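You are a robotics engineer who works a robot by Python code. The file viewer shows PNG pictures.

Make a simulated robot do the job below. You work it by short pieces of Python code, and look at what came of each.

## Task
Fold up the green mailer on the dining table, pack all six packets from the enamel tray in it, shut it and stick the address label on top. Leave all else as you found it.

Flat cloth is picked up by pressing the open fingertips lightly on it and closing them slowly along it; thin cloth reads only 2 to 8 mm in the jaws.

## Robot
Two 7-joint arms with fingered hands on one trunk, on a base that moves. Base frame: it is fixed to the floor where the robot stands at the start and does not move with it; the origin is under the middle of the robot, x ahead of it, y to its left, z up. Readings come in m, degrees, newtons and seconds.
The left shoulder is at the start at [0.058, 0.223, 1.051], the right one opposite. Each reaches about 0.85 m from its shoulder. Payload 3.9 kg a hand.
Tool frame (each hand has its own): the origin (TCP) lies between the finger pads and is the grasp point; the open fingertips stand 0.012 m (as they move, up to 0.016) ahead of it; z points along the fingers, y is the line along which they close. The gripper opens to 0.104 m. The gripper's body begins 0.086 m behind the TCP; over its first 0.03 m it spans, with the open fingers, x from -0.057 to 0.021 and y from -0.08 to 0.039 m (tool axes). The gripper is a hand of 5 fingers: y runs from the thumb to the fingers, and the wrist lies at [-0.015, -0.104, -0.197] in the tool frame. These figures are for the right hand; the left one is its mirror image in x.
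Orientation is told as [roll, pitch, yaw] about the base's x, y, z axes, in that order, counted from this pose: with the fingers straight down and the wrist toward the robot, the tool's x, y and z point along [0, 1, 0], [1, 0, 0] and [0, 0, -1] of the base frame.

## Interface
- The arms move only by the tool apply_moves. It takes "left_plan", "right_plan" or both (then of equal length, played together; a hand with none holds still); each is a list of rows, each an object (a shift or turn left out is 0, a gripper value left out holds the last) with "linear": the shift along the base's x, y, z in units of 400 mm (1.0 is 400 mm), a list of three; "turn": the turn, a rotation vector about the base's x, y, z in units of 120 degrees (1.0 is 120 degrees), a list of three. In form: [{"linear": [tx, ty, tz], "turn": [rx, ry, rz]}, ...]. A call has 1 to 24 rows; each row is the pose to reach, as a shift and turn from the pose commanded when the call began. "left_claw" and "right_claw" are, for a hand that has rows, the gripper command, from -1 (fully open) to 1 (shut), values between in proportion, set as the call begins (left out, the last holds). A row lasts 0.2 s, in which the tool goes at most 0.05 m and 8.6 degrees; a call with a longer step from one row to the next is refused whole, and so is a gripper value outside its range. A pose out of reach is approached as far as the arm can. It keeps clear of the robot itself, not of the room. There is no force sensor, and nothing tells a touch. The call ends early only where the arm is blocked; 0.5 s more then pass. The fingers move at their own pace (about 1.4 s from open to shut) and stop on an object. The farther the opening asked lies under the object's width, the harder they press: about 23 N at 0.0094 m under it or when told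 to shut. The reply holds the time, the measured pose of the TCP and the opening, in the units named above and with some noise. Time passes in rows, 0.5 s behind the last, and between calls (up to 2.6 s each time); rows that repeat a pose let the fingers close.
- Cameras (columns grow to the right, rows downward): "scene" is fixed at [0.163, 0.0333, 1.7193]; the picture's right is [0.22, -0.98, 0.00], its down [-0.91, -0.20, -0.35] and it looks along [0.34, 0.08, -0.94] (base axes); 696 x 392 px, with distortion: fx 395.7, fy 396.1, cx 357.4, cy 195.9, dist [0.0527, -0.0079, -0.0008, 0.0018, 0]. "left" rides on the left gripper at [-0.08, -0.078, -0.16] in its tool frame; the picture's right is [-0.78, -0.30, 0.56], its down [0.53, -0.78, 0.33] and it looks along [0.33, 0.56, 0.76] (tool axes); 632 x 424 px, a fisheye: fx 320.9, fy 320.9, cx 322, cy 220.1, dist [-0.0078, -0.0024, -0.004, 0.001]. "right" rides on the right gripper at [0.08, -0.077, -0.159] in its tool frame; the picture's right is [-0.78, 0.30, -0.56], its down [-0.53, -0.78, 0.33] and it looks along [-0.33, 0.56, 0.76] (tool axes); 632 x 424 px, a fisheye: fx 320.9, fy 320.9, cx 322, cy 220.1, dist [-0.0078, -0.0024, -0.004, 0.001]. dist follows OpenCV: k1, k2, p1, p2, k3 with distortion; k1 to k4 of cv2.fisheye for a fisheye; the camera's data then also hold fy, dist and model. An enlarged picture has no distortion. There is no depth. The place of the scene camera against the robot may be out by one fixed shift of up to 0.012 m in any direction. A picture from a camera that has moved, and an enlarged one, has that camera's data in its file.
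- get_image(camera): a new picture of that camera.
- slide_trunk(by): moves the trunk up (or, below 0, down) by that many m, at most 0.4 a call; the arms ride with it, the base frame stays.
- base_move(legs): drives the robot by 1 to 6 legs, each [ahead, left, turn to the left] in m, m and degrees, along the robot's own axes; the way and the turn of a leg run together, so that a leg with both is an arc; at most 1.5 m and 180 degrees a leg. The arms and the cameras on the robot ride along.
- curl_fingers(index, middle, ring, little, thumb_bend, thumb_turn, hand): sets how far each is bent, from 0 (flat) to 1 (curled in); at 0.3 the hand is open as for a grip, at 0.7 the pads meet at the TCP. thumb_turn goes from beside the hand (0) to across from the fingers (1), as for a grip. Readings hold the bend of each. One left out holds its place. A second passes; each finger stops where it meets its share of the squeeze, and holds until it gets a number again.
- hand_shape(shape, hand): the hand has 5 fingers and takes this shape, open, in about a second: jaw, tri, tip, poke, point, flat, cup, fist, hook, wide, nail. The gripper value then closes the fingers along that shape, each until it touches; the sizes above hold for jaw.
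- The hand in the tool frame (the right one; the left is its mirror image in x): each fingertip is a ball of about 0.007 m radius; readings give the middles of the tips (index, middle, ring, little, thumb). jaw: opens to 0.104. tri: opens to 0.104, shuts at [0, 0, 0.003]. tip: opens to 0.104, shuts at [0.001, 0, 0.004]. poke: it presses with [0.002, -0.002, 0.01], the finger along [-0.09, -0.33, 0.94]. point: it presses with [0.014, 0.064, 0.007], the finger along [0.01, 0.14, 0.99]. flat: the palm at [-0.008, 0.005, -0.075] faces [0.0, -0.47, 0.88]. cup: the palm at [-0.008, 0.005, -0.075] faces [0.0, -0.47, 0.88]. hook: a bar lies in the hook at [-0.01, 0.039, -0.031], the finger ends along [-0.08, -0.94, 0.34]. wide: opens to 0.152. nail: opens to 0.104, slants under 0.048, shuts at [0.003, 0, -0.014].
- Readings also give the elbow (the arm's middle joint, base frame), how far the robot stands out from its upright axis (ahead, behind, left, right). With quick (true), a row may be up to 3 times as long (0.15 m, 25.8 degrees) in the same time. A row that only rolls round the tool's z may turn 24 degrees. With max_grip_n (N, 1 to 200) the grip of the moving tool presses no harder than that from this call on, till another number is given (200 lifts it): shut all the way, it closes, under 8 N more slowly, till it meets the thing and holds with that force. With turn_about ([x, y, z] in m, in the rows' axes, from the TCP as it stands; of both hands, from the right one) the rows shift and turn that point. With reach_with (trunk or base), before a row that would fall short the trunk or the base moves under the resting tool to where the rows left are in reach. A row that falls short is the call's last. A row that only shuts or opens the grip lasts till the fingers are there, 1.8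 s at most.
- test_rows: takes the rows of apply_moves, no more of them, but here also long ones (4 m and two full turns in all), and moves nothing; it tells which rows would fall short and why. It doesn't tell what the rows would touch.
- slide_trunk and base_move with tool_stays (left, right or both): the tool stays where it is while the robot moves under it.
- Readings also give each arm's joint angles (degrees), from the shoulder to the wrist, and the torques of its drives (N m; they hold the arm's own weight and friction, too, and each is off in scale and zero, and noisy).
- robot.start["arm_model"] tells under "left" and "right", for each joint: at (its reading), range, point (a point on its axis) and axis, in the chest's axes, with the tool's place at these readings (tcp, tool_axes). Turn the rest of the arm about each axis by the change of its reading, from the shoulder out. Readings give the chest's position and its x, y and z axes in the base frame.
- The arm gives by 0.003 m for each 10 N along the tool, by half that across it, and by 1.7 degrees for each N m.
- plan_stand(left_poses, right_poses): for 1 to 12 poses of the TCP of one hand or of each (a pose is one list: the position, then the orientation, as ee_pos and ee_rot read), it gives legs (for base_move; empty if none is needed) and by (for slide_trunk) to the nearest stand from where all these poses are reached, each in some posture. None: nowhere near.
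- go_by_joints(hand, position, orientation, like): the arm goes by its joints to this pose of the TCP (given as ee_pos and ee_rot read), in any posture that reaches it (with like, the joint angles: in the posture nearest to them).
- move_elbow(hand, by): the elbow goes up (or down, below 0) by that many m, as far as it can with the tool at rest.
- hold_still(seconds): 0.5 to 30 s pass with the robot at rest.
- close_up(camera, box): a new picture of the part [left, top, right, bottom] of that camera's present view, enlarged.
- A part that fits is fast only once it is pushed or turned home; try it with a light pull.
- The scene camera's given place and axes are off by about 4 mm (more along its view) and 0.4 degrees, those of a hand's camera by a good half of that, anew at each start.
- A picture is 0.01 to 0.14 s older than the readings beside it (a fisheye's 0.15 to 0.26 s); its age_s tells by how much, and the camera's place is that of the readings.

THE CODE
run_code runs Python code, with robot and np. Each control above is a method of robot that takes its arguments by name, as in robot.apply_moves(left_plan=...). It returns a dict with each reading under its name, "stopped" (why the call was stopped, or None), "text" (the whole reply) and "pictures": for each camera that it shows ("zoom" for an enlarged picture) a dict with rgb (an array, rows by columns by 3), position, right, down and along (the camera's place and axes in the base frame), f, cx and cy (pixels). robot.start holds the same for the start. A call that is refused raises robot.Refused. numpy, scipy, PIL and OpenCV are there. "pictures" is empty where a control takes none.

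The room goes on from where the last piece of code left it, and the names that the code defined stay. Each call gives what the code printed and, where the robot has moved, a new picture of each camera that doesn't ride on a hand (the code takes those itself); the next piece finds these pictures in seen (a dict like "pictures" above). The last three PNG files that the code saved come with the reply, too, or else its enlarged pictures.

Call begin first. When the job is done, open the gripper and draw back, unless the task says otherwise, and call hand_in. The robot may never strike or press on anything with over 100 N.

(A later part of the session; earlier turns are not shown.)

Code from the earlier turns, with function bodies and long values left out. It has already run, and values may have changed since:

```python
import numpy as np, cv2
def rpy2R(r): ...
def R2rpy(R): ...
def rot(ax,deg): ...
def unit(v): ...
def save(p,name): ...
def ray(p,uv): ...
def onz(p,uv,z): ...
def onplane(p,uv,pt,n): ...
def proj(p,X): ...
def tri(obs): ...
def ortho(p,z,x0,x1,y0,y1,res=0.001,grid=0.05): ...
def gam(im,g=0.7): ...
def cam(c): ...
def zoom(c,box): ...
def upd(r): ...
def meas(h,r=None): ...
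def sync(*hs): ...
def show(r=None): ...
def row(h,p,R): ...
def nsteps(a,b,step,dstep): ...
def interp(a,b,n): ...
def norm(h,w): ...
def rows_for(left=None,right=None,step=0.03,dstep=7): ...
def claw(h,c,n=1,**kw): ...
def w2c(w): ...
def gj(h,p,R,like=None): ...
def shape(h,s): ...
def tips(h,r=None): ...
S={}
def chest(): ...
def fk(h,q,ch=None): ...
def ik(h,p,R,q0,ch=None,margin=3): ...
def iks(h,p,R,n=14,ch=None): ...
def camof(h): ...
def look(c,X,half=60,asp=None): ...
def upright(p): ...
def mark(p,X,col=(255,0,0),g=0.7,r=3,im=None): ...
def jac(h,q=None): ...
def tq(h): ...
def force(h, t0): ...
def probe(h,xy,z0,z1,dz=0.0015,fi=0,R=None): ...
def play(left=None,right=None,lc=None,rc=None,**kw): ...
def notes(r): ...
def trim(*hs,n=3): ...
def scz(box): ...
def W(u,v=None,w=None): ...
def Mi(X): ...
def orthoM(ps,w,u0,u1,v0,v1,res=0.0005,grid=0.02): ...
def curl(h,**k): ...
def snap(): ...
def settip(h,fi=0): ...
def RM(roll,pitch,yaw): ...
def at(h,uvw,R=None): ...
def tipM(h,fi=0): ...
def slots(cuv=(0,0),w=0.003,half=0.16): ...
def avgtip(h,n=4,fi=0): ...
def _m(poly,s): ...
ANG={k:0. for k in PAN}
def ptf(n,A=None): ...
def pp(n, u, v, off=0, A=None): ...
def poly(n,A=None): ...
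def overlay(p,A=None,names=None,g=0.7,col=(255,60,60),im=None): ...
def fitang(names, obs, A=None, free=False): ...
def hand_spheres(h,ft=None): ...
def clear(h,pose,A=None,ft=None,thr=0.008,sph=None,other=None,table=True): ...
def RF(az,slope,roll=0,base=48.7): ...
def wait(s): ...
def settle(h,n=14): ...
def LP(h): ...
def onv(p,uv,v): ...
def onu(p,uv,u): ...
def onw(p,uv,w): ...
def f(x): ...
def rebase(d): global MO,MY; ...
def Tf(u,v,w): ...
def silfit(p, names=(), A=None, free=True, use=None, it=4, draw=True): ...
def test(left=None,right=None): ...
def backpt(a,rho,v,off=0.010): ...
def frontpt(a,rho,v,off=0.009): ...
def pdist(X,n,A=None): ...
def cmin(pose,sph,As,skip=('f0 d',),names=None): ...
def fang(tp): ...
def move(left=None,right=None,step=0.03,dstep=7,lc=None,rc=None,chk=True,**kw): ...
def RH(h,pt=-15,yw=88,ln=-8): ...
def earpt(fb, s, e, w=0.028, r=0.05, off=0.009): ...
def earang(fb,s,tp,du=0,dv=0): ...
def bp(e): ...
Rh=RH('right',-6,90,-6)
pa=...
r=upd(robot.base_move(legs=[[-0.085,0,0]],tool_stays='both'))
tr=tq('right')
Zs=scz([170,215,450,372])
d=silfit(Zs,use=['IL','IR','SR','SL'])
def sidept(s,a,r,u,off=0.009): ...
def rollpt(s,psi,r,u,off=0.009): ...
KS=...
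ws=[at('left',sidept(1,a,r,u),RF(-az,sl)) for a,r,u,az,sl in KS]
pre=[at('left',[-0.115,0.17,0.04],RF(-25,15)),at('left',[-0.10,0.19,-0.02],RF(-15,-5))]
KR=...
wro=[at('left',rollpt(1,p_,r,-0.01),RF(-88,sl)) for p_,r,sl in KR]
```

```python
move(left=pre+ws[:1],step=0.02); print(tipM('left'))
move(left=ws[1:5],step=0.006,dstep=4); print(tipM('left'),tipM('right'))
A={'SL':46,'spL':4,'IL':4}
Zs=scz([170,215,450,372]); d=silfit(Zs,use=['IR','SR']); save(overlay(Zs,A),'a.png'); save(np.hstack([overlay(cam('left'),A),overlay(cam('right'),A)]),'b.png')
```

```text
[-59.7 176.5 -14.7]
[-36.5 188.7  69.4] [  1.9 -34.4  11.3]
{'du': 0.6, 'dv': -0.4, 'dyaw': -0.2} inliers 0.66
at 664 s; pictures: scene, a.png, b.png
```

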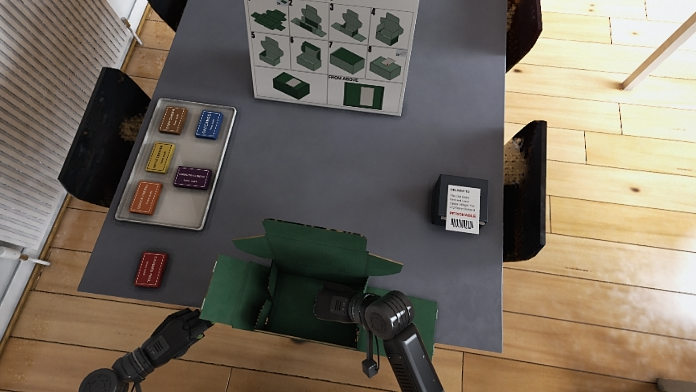

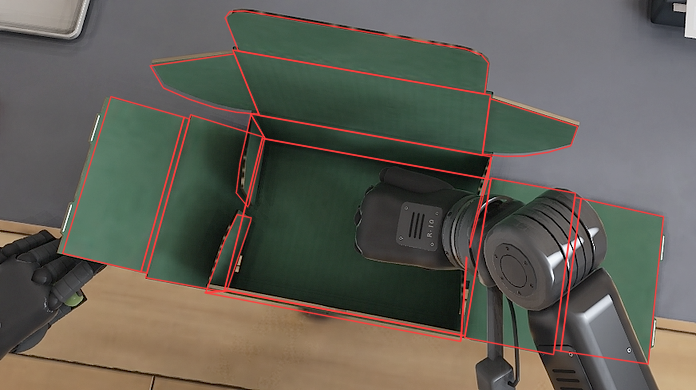

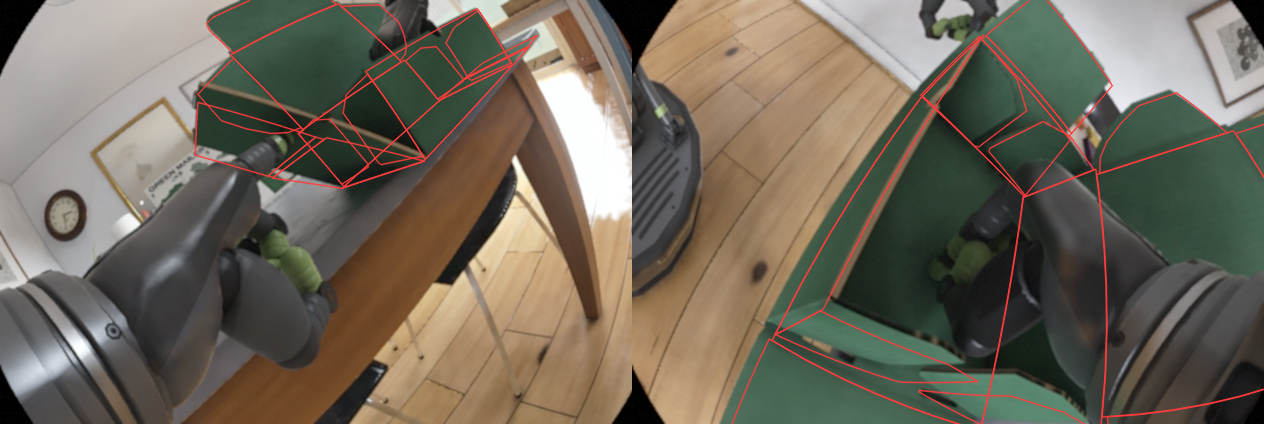

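```python
move(left=ws[5:],step=0.007,dstep=4); print(tipM('left'),tipM('right'))
A={'SL':84,'spL':8,'IL':8}; i0=overlay(cam('right'),A)
move(left=wro[:3],step=0.006,dstep=4); print(tipM('left'),tipM('right'))
A={'SL':90,'spL':30,'IL':30}
Zs=scz([170,215,450,372]); d=silfit(Zs,use=['IR','SR']); save(overlay(Zs,A),'a.png'); save(np.vstack([np.hstack([i0,overlay(cam('right'),A)]),np.hstack([overlay(cam('left'),A),gam(cam('right')['rgb'])])]),'b.png')
```

```text
[-11.3 121.5 146.9] [  1.9 -34.3  11.3]
[-16.   59.2 130.2] [  2.3 -33.5  10.4]
{'du': 0.4, 'dv': -0.4, 'dyaw': -0.2} inliers 0.66
at 671 s; pictures: scene, a.png, b.png
```

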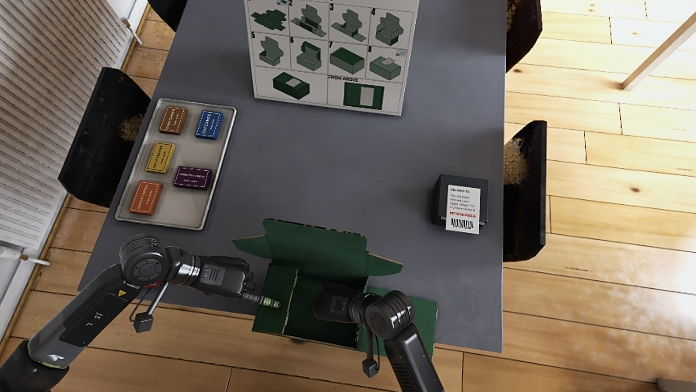

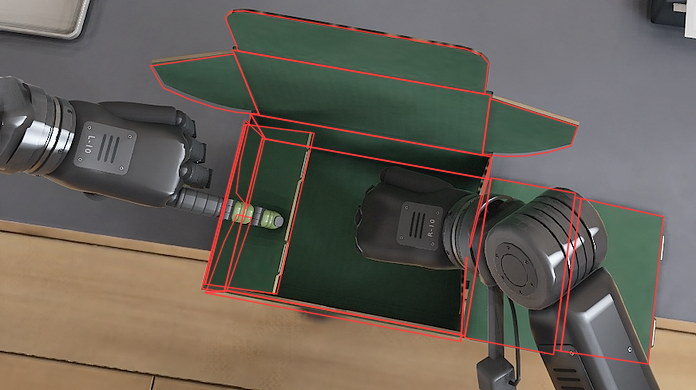

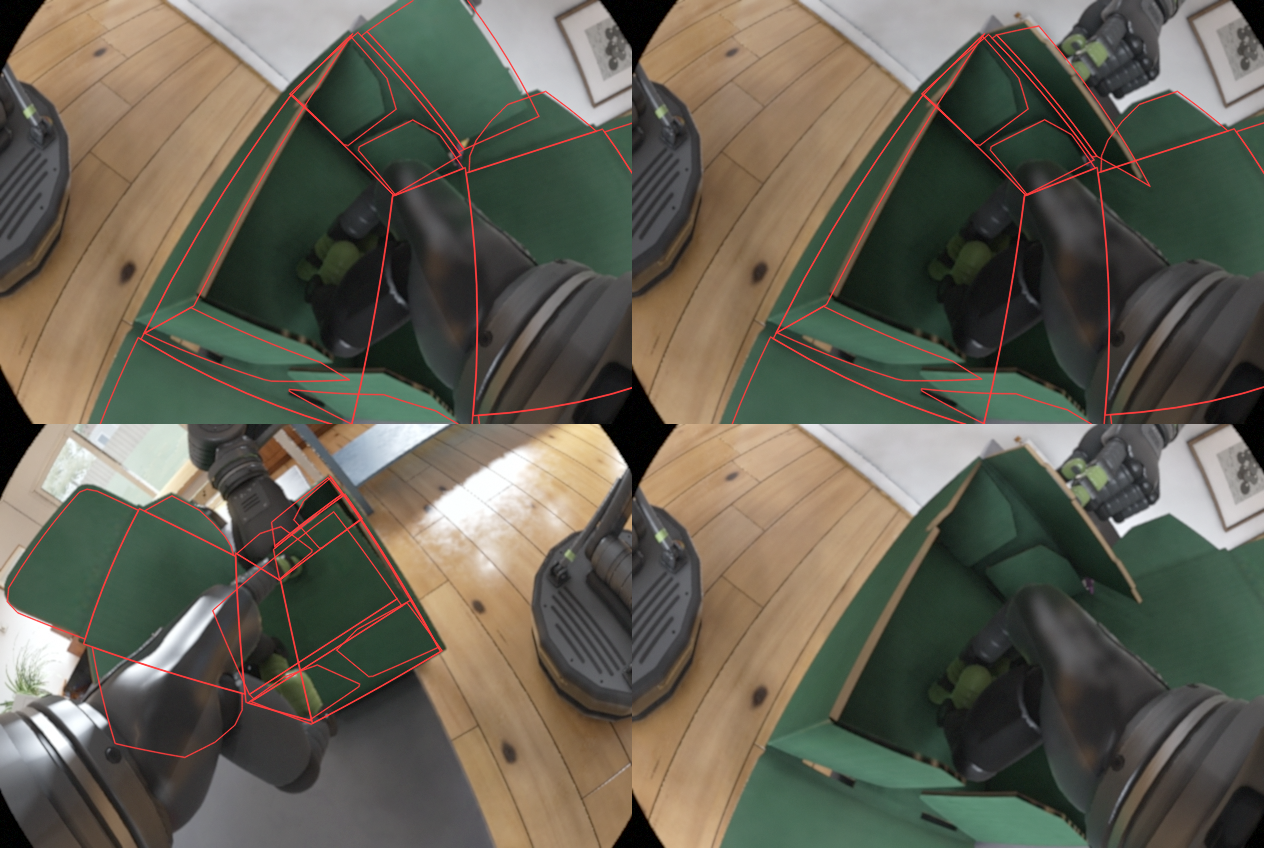

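```python
KR=[(80,.056,56),(100,.054,66),(120,.054,76),(135,.054,84),(150,.052,88),(165,.048,91),(180,.046,94)]
wro=[at('left',rollpt(1,p_,r,-0.008),RF(-88,sl)) for p_,r,sl in KR]
move(left=wro[:2],step=0.005,dstep=4); print(tipM('left'),tipM('right')); i0=overlay(cam('right'),{'SL':90,'spL':48,'IL':48})
move(left=wro[2:4],step=0.005,dstep=4); print(tipM('left'),tipM('right'))
A={'SL':90,'spL':66,'IL':66}
Zs=scz([190,235,380,352]); save(np.vstack([overlay(Zs,A),gam(Zs['rgb'])]),'a.png'); save(np.vstack([np.hstack([i0,overlay(cam('right'),A)]),np.hstack([overlay(cam('left'),A),gam(cam('right')['rgb'])])]),'b.png')
```

```text
[-2.6 48.1 90.4] [  2.3 -33.5  10.4]
[-12.8  52.3  59.4] [  2.3 -33.6  10.4]
at 675 s; pictures: scene, a.png, b.png
```

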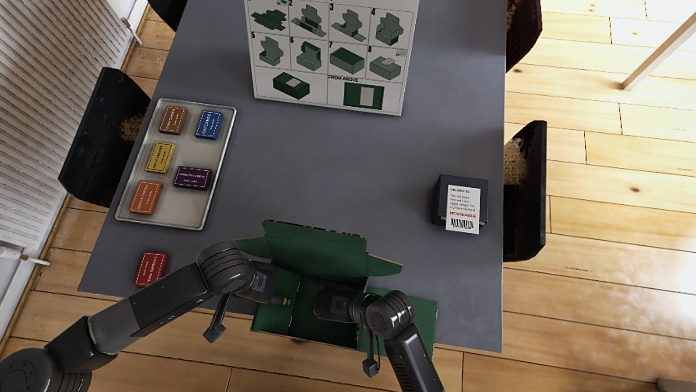

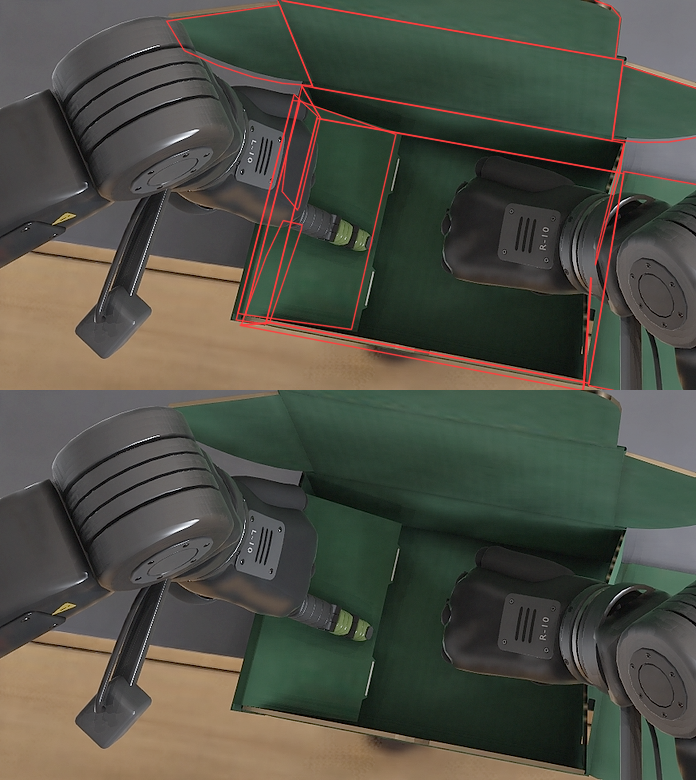

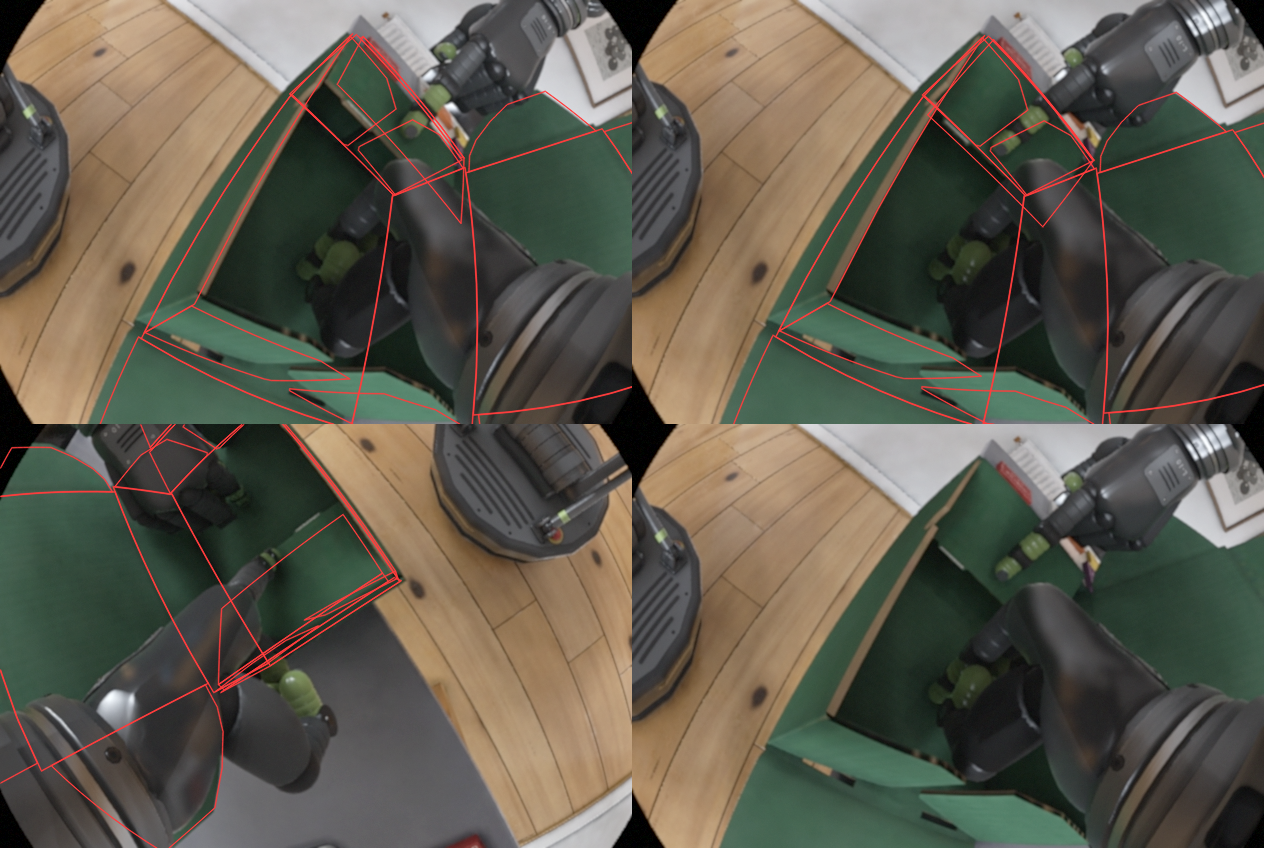

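```python
print(S['r']['left_fingertips'][0],S['r']['left_bend']); show()
def psiof(s,tp):
    d=np.array([107-s*tp[1],tp[2]-85.]); r=np.linalg.norm(d); return round(float(np.degrees(np.arctan2(d[0],d[1])%(2*np.pi)+np.arcsin(8.5/r))),1),round(float(r),1)
for p_,r,sl in [(150,.050,90),(163,.048,95)]:
    move(left=at('left',rollpt(1,p_,r,-0.008),RF(-88,sl)),step=0.004,dstep=3); print(p_,tipM('left'),psiof(1,tipM('left')),S['r']['left_fingertips'][0],tipM('right'))
ps_=psiof(1,tipM('left'))[0]; A={'SL':90,'spL':ps_/2,'IL':ps_/2}
Zs=scz([190,235,380,352]); save(gam(Zs['rgb']),'a.png'); a=look('right',W(-0.02,0.09,0.05),90); b=look('left',W(-0.03,0.10,0.06),110); save(np.hstack([overlay(b,A,['SL','IL','F']),overlay(a,A,['SL','IL','F'])]),'b.png')
```

```text
[-0.0174, 0.1005, -0.0317] [0.0, 0.93, 0.95, 0.96, 1.0, 1.0]
left [0.2175 0.3012 0.8498] [0.3, 34.8, -85.2] w 0.0905 err [-0.1 -1.6  2.5] 0.6 q [89.6, 23.2, -82.7, 75.4, -96.2, 90.9, 142.0] elb [0.0161, 0.4839, 1.06]
right [0.2291 0.1109 0.7739] [-6.3, -6.7, 94.0] w 0.0 err [ 1.1 -1.1 10.3] 0.8 q [51.5, 20.8, -38.4, 80.8, 74.5, -77.0, -57.5] elb [-0.0123, -0.183, 0.888]
t 674.6 stopped None
150 [-1.1 66.2 48.3] (140.9, 54.9) [-0.0047, 0.0993, -0.0281] [  2.4 -33.5  10.3]
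163 [-11.1  74.3  44.3] (150.6, 52.2) [-0.0144, 0.0989, -0.0284] [  2.4 -33.5  10.3]
at 678 s; pictures: scene, a.png, b.png
```

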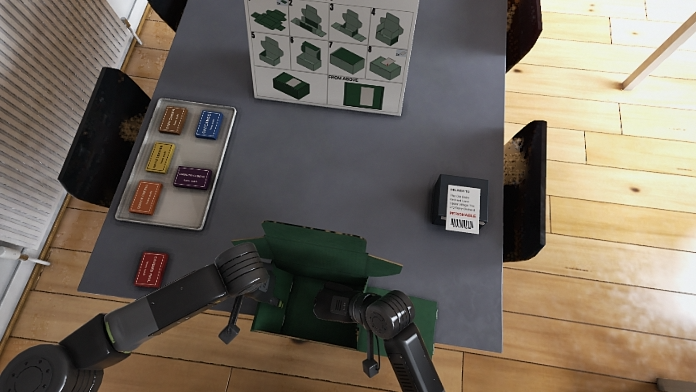

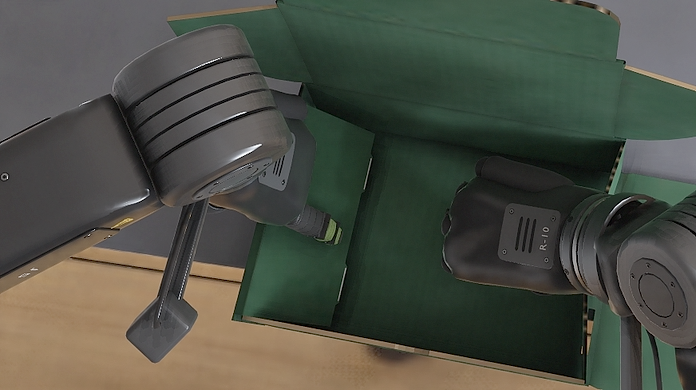

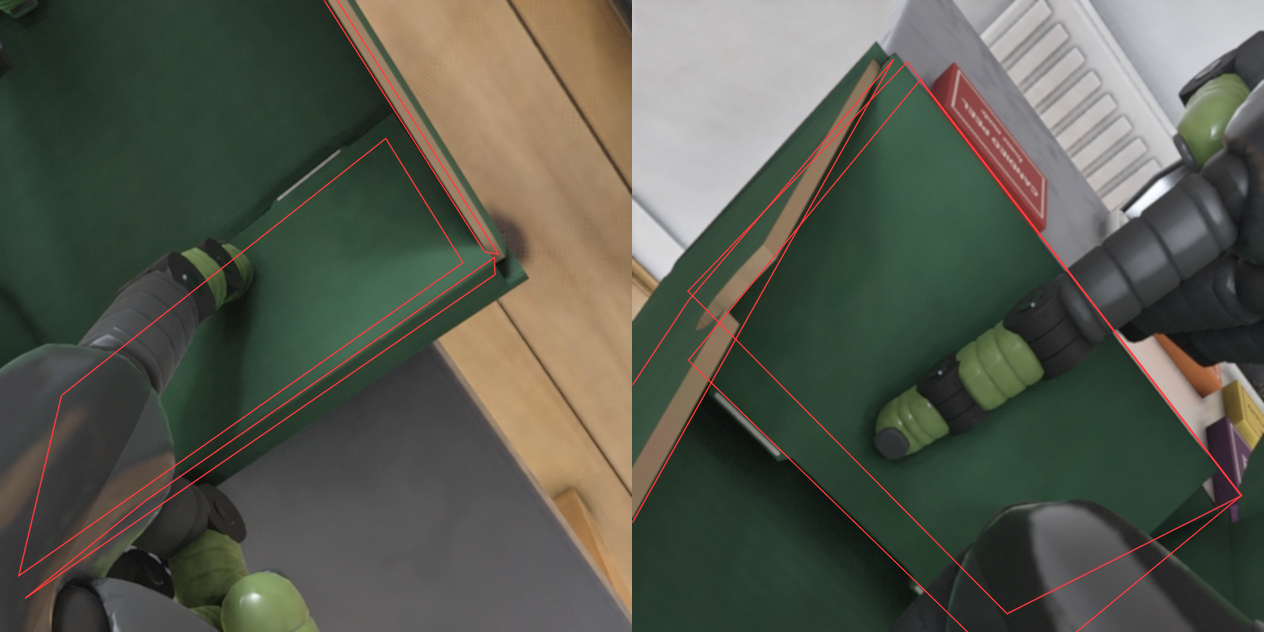

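```python
ims=[]
for v,w,sl in [(0.088,0.036,97),(0.096,0.035,98),(0.103,0.035,99)]:
    move(left=at('left',[-0.008,v,w],RF(-88,sl)),step=0.003,dstep=3); print(v,tipM('left'),psiof(1,tipM('left')),S['r']['left_fingertips'][0],tipM('right'))
    b=look('left',W(-0.035,0.10,0.05),90); a=look('right',W(-0.02,0.09,0.04),80); A={'SL':90,'spL':90,'IL':90}
    ims.append(np.vstack([cv2.resize(overlay(b,A,['SL','IL','F']),(450,450)),cv2.resize(overlay(a,A,['SL','IL','F']),(450,450))]))
save(np.hstack(ims),'b.png'); Zs=scz([190,235,380,352]); save(gam(Zs['rgb']),'a.png')
```

```text
0.088 [-7.  78.  41.1] (155.8, 52.6) [-0.0104, 0.0989, -0.0269] [  2.5 -32.1  11.9]
0.096 [-7.6 83.6 42.7] (161.2, 48.3) [-0.009, 0.0992, -0.0282] [  3.2 -26.2  10.9]
0.103 [-7.6 86.3 41.8] (164.6, 47.9) [-0.0123, 0.1004, -0.0299] [  4.4 -25.2  10. ]
at 681 s; pictures: scene, b.png, a.png
```

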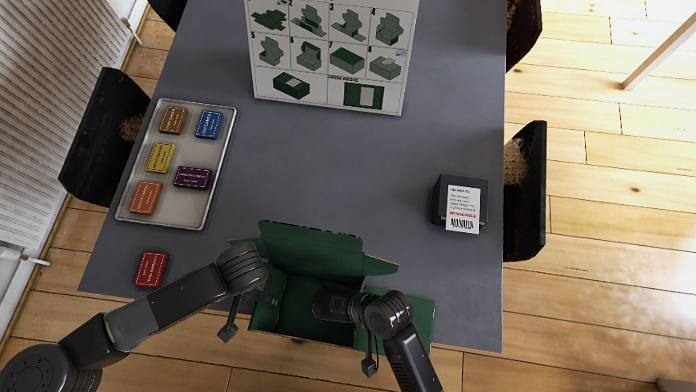

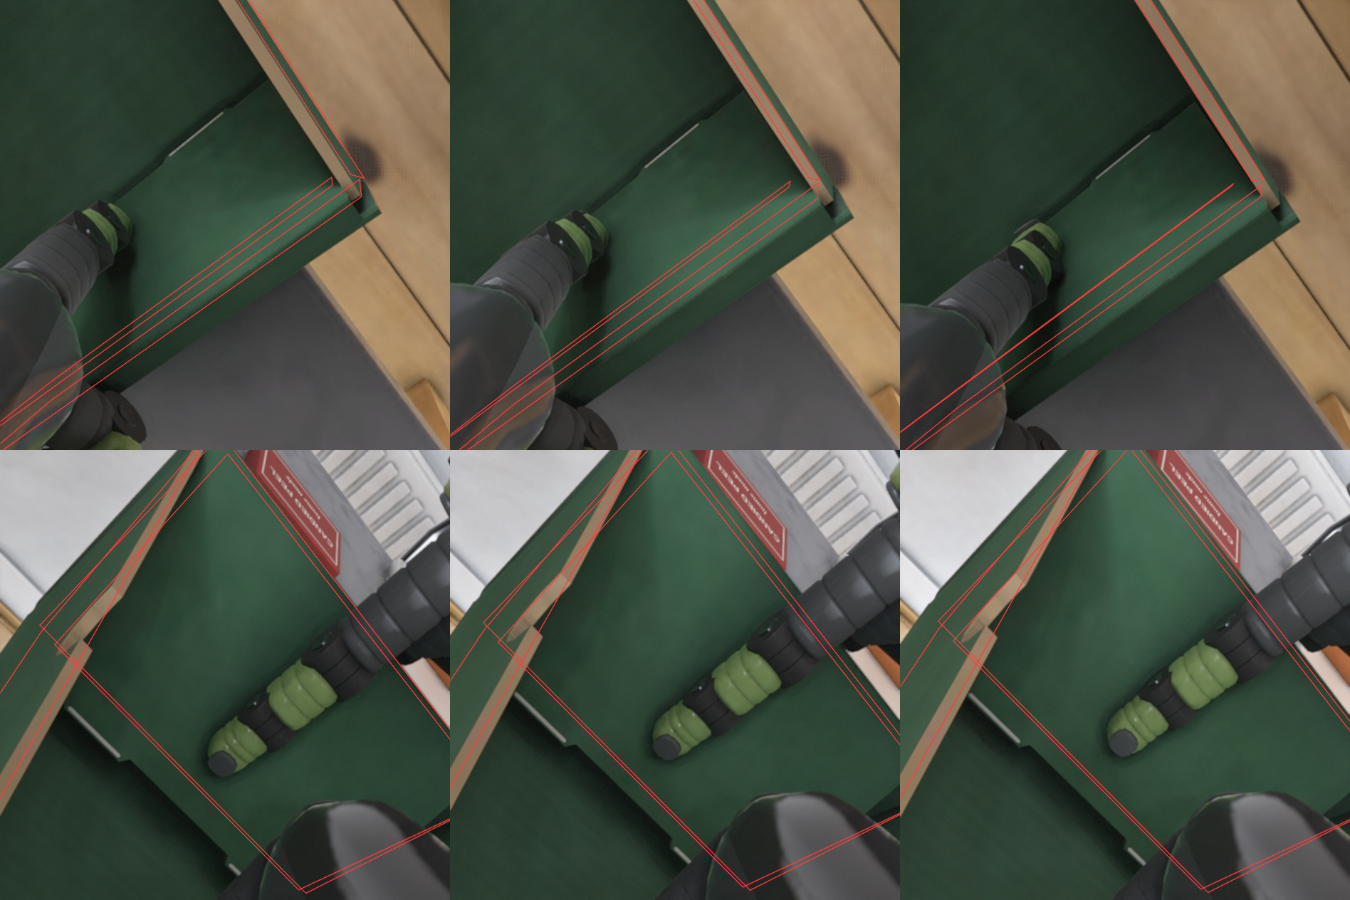

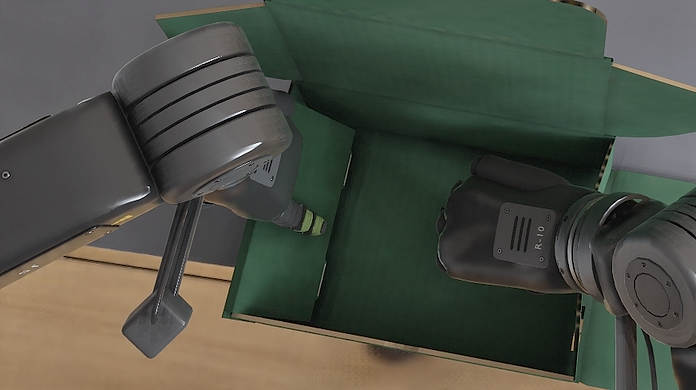

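```python
move(right=at('right',[0.003,-0.035,-0.007]),step=0.003); print(tipM('right'),force('right',tr).round(1),S['r']['right_fingertips'][0])
ims=[]
for v,w,sl in [(0.109,0.031,101),(0.115,0.030,102),(0.121,0.030,103)]:
    move(left=at('left',[-0.008,v,w],RF(-88,sl)),step=0.003,dstep=3); print(v,tipM('left'),S['r']['left_fingertips'][0],tipM('right'))
    b=look('left',W(-0.035,0.11,0.05),90); a=look('right',W(-0.02,0.10,0.04),80)
    ims.append(np.vstack([cv2.resize(gam(b['rgb']),(450,450)),cv2.resize(gam(a['rgb']),(450,450))]))
save(np.hstack(ims),'b.png'); Zs=scz([190,235,380,352]); save(gam(Zs['rgb']),'a.png')
```

```text
left [0.2167 0.3258 0.8567] [0.4, 48.7, -84.9] w 0.0898 err [-0.1 -5.8  4.6] 1.7 q [92.5, 18.9, -88.7, 71.9, -100.8, 98.1, 143.1] elb [0.0214, 0.4605, 1.0746]
right [0.2295 0.1186 0.7724] [-6.6, -7.6, 94.2] w 0.0 err [-0.   4.8 16.8] 1.8 q [51.4, 20.1, -38.4, 80.1, 74.8, -76.2, -58.2] elb [-0.0094, -0.1784, 0.8825]
t 682.0 stopped None
Traceback (most recent call last):
  File "code104", line 1, in <module>
    move(right=at('right',[0.003,-0.035,-0.007]),step=0.003); print(tipM('right'),force('right',tr).round(1),S['r']['right_fingertips'][0])
    ~~~~^^^^^^^^^^^^^^^^^^^^^^^^^^^^^^^^^^^^^^^^^^^^^^^^^^^^
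  File "code75", line 5, in move
    return play(**rows_for(left,right,step,dstep),lc=lc,rc=rc,**kw)
  File "code17", line 20, in play
    if err>0.015: show(); raise RuntimeError('large error %.4f'%err)
                          ^^^^^^^^^^^^^^^^^^^^^^^^^^^^^^^^^^^^^^^^^^
RuntimeError: large error 0.0175
at 682 s; pictures: scene
```

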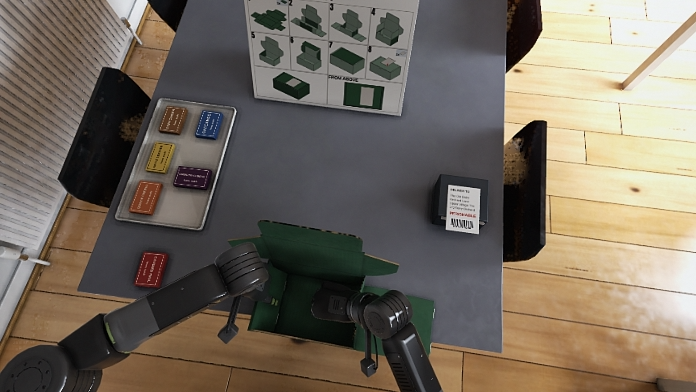

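```python
src=open('lib.py').read()
def play(left=None,right=None,lc=None,rc=None,**kw):
    P={h:v for h,v in(('left',left),('right',right)) if v}
    n=len(next(iter(P.values())))
    for i in range(0,n,24):
        a={h+'_plan':[row(h,*q) for q in v[i:i+24]] for h,v in P.items()}
        if lc is not None: a['left_claw']=lc
        if rc is not None: a['right_claw']=rc
        r=upd(robot.apply_moves(**a,**kw)); nt=notes(r)
        if nt: print('NOTE',nt)
        err=max(np.linalg.norm(meas(h)[0]-v[i:i+24][-1][0]) for h,v in P.items())
        if r['stopped'] or any('short' in l or 'reach' in l for l in nt):
            sync(*P); show(); raise RuntimeError('stopped/short: %s err %.4f'%(r['stopped'],err))
        for h,v in P.items():
            q=v[i:i+24][-1]; S[h]=(np.array(q[0],float),q[1])
        if err>0.028: show(); raise RuntimeError('large error %.4f'%err)
    return r
print(tipM('right'),force('right',tr).round(1),S['r']['right_fingertips'][0])
ims=[]
for v,w,sl in [(0.109,0.032,101),(0.115,0.031,102),(0.121,0.031,103)]:
    move(left=at('left',[-0.008,v,w],RF(-88,sl)),step=0.003,dstep=3); print(v,tipM('left'),S['r']['left_fingertips'][0],tipM('right'),(Mi(meas('left')[0])-Mi(S['left'][0])).round(4))
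    b=look('left',W(-0.035,0.11,0.05),90); a=look('right',W(-0.02,0.10,0.04),80)
    ims.append(np.vstack([cv2.resize(gam(b['rgb']),(450,450)),cv2.resize(gam(a['rgb']),(450,450))]))
save(np.hstack(ims),'b.png'); Zs=scz([190,235,380,352]); save(gam(Zs['rgb']),'a.png')
```

```text
[  3.  -26.6  11. ] [ -7.9 -13.4 -19.6] [0.002, 0.0026, 0.0026]
0.109 [-8.5 87.3 41.8] [-0.0126, 0.1026, -0.0352] [  3.8 -28.5   9.8] [-0.0004 -0.0073  0.0051]
0.115 [-7.4 87.7 40.3] [-0.014, 0.1048, -0.0368] [  4.2 -26.7  10.8] [ 0.0009 -0.01    0.0055]
0.121 [-7.6 91.  41.7] [-0.0123, 0.1047, -0.0381] [  4.4 -26.   11.1] [-0.0007 -0.0114  0.0057]
at 685 s; pictures: scene, b.png, a.png
```

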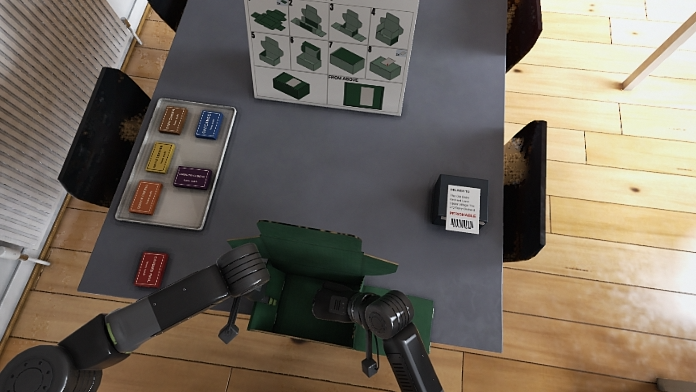

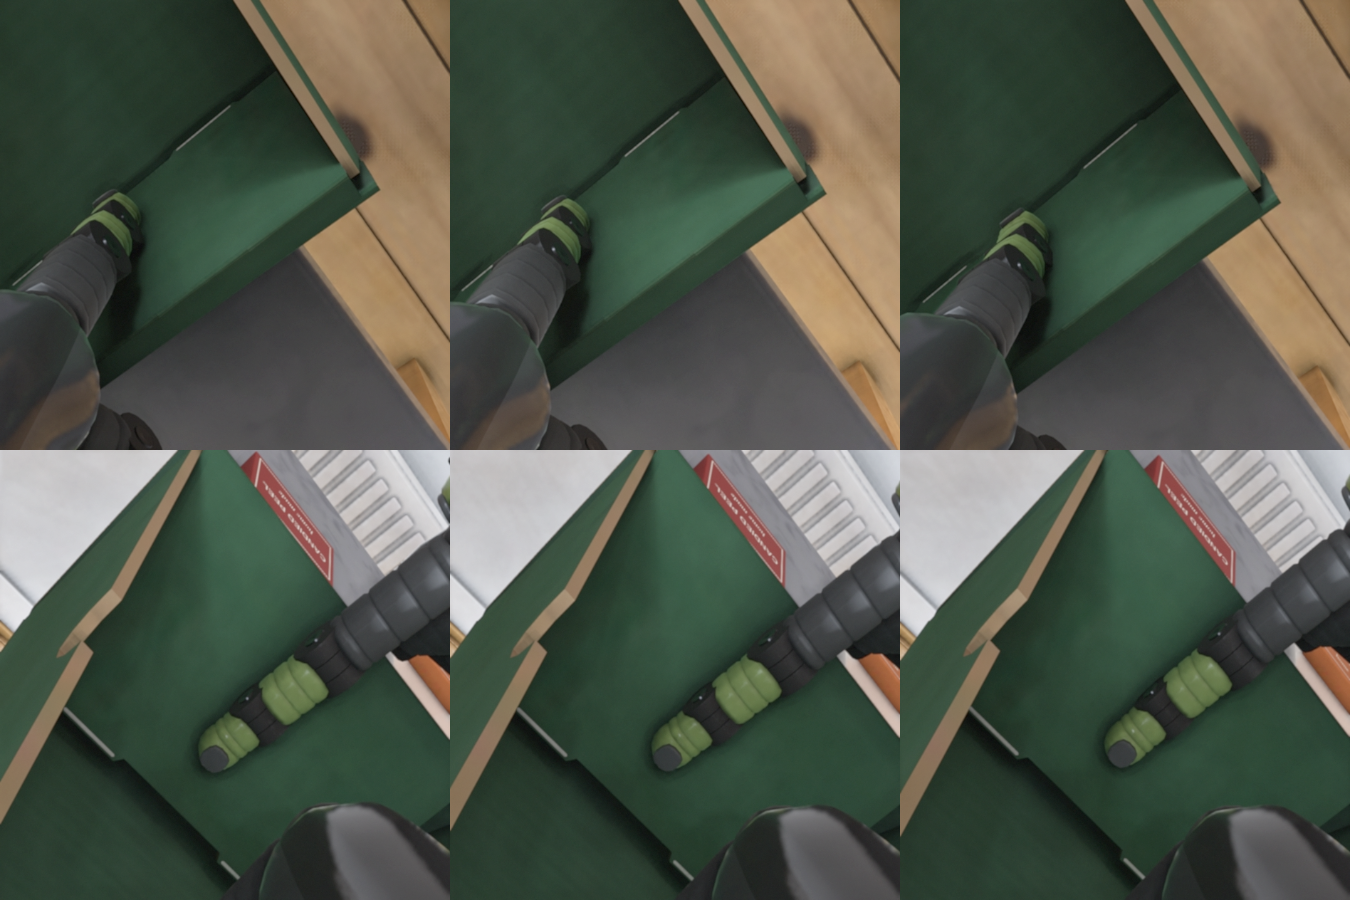

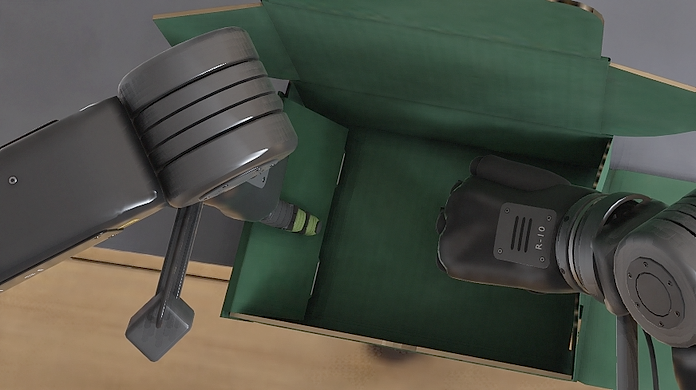

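```python
Zs=scz([170,215,450,372]); d=silfit(Zs,use=['IR','SR']); rebase(d)
a=look('left',W(-0.068,0.112,0.08),28); b=look('left',W(-0.04,0.085,0.005),30); c=look('right',W(-0.068,0.112,0.08),25); e=look('right',W(-0.03,0.085,0.005),30)
save(gam(np.vstack([np.hstack([a['rgb'],b['rgb']]),np.hstack([c['rgb'],e['rgb']])]),0.55),'a.png')
f_=scz([245,305,305,345]); g_=scz([245,250,305,290]); save(gam(np.vstack([g_['rgb'],f_['rgb']]),0.55),'b.png')
```

```text
{'du': 1.6, 'dv': 8.4, 'dyaw': -0.1} inliers 0.68
MO in table frame [-154.2   -9.7   -1. ] yaw -2.3
at 685 s; pictures: a.png, b.png
```

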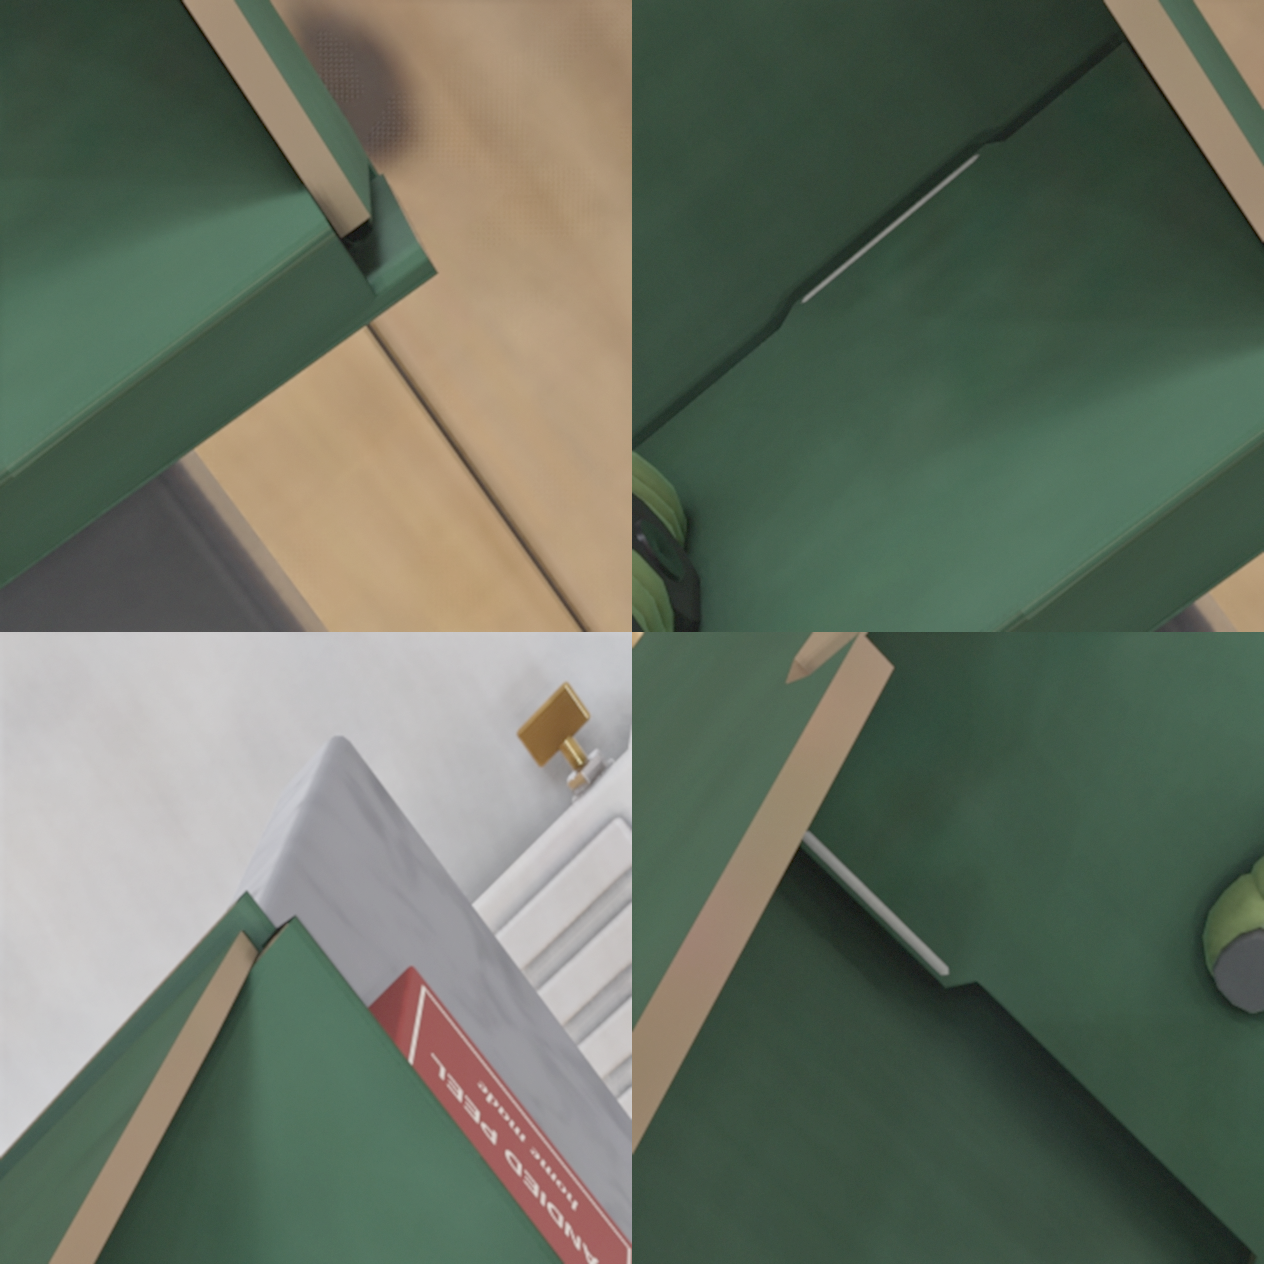

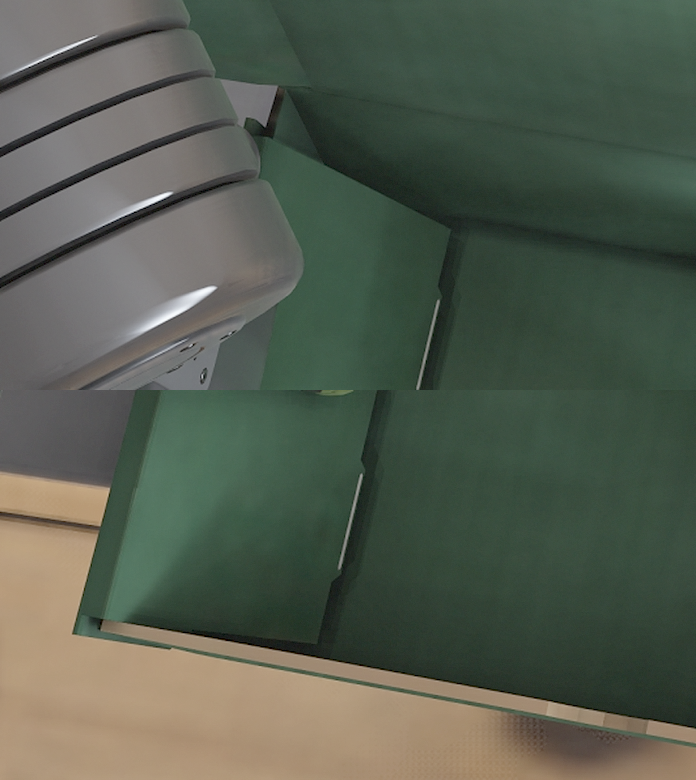

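```python
def triM(*obs):
    X,e=tri(list(obs)); return (Mi(X)*1000).round(1),e
print('tab',triM((b,(171,301)),(e,(315,341))),triM((f_,(362,84)),(e,(315,341))),triM((b,(171,301)),(f_,(362,84))))
print('F corner',triM((a,(370,218)),(c,(245,300))),triM((f_,(100,240)),(c,(245,300))))
print('wall corner',triM((a,(437,272)),(c,(247,258))),triM((f_,(73,244)),(c,(247,258))))
print('flap corner',triM((a,(330,230)),(c,(297,283))),triM((f_,(106,230)),(c,(297,283))))
print(clear('left',meas('left'),{'SL':86,'spL':90,'IL':72},thr=0.012)); print(tipM('left'))
```

```text
tab (array([-32. ,  76.1,  10. ]), [0.0018, 0.0018]) (array([-30.8,  76.7,   8.8]), [0.0027, 0.0027]) (array([-28.8,  75.9,   6.9]), [0.0008, 0.0008])
F corner (array([-76.2, 109.9,  78.1]), [0.0007, 0.0007]) (array([-74.6, 109.4,  78.1]), [0.0024, 0.0024])
wall corner (array([-78.1, 115.7,  78.8]), [0.0008, 0.0008]) (array([-76.5, 114.7,  79. ]), [0.0025, 0.0025])
flap corner (array([-73.8, 108.7,  82.9]), [0.0009, 0.0009]) (array([-72.4, 107.4,  83.1]), [0.0025, 0.0025])
IL/f0 d:3 SL/f1 p:4 SL/f1 m:5 IL/f1 p:8 IL/f1 m:9 SL/f2 p:10 eFL/f0 d:11 SL/f2 m:11
[-9.4 82.6 41.7]
at 685 s; pictures: none, as the robot has not moved
```

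```python
for u,v,w,sl in [(-0.009,0.113,0.040,103),(-0.009,0.114,0.046,103),(0.002,0.115,0.044,103),(0.002,0.116,0.036,103),(-0.004,0.119,0.042,103)]:
    move(left=at('left',[u,v,w],RF(-88,sl)),step=0.003,dstep=3); print((u,v,w),tipM('left'),S['r']['left_fingertips'][0],tipM('right'),(Mi(meas('left')[0])-Mi(S['left'][0])).round(4))
b=look('left',W(-0.035,0.10,0.05),90); a=look('right',W(-0.02,0.095,0.04),80); save(gam(np.hstack([b['rgb'],a['rgb']])),'b.png')
```

```text
(-0.009, 0.113, 0.04) [-10.1  83.6  46.1] [-0.0134, 0.1069, -0.0408] [  1.8 -34.2  10.4] [-0.0009 -0.0086  0.0033]
(-0.009, 0.114, 0.046) [-9.9 85.5 50. ] [-0.0137, 0.1074, -0.0411] [  1.8 -34.   10.4] [-0.0006 -0.0071  0.0015]
(0.002, 0.115, 0.044) [-3.3 84.5 51.3] [-0.0114, 0.1077, -0.0438] [  0.7 -35.2   9.2] [-0.0047 -0.0067  0.0027]
(0.002, 0.116, 0.036) [-1.5 86.2 48.3] [-0.0131, 0.1077, -0.0425] [  0.5 -35.3   9.2] [-0.0024 -0.0059  0.0068]
(-0.004, 0.119, 0.042) [-4.6 86.9 49.6] [-0.0144, 0.1082, -0.0444] [  0.8 -34.    9.8] [-0.0005 -0.0072  0.0031]
at 691 s; pictures: scene, b.png
```

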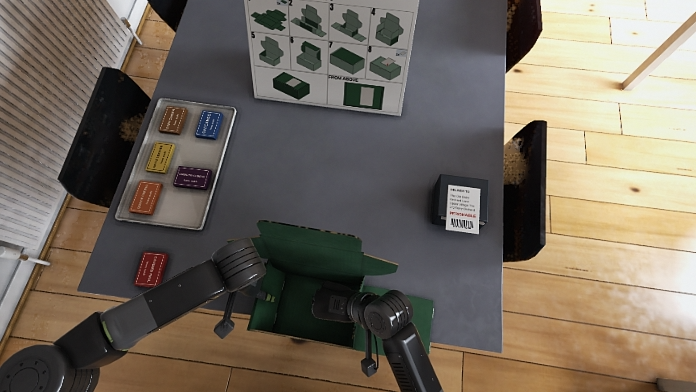

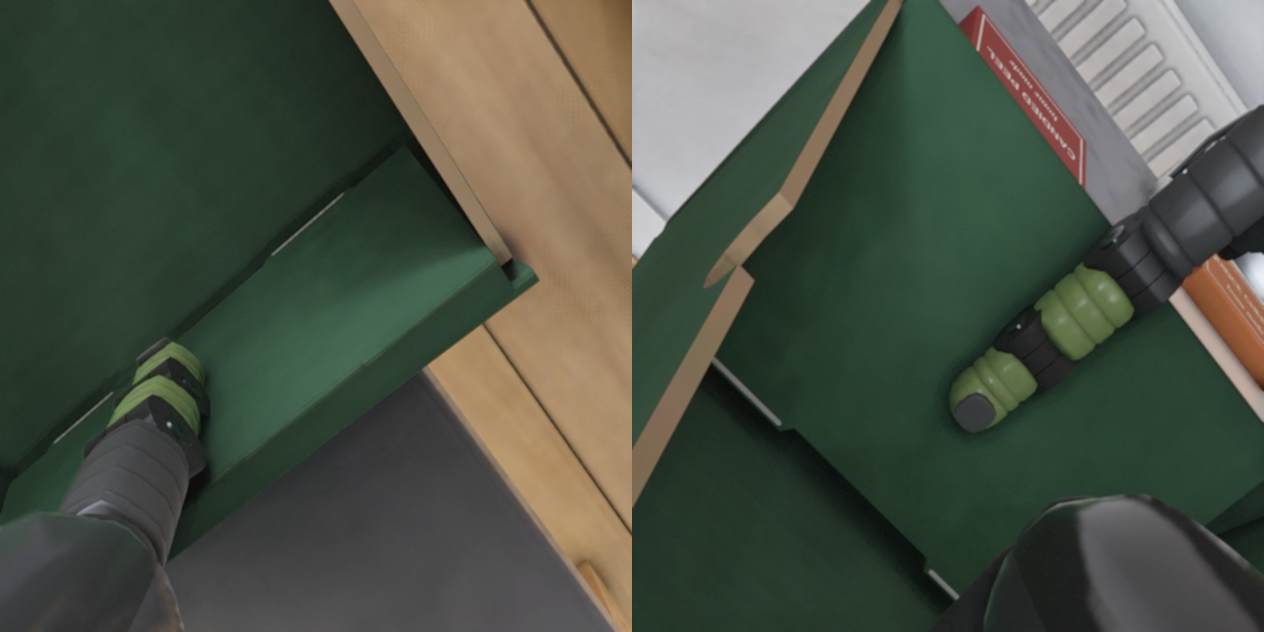

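```python
def flappt(s,Sa,rel,r,u,off=0.009):
    a=np.radians(Sa); b=np.radians(Sa+rel); h=np.array([0.112+0.081*np.cos(a),0.0015+0.081*np.sin(a)])+0.006*np.array([np.cos((a+b)/2),np.sin((a+b)/2)])
    p=h+r*np.array([np.cos(b),np.sin(b)])+off*np.array([np.sin(b),-np.cos(b)]); return [u,s*p[0],p[1]]
back=[at('left',[-0.006,0.09,0.040],RF(-88,98))]+[at('left',rollpt(1,p_,0.05,-0.008),RF(-88,sl)) for p_,sl in[(150,90),(135,84),(120,76),(100,66)]]
move(left=back,step=0.005,dstep=4); print(tipM('left'),S['r']['left_fingertips'][0]); i0=gam(cam('right')['rgb'])
back=[at('left',flappt(1,Sa,rel,0.05,-0.008),RF(-88,sl)) for Sa,rel,sl in[(85,90,60),(72,85,48),(58,80,36),(45,75,25),(38,62,20)]]
print([clear('left',q,{'SL':45,'spL':40,'IL':40},thr=0.004) for q in back[-2:]])
move(left=back,step=0.005,dstep=4); wait(1); print(tipM('left'),tipM('right'))
A={'SL':50,'spL':40,'IL':40}
Zs=scz([170,215,450,372]); d=silfit(Zs,use=['IR','SR']); rebase(d); pr=cam('right'); pl=cam('left')
save(overlay(Zs,A),'a.png'); save(np.vstack([np.hstack([i0,gam(pr['rgb'])]),np.hstack([overlay(pl,A),overlay(pr,A)])]),'b.png')
```

```text
[-8.7 55.8 87. ] [-0.0112, 0.0974, -0.0243]
['IL/f0 d:3', '']
[ -8.9 176.3 109.7] [  0.1 -35.3  10.3]
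{'du': -0.3, 'dv': -0.2, 'dyaw': 0.1} inliers 0.69
MO in table frame [-154.5   -9.9   -1. ] yaw -2.2
at 702 s; pictures: scene, a.png, b.png
```

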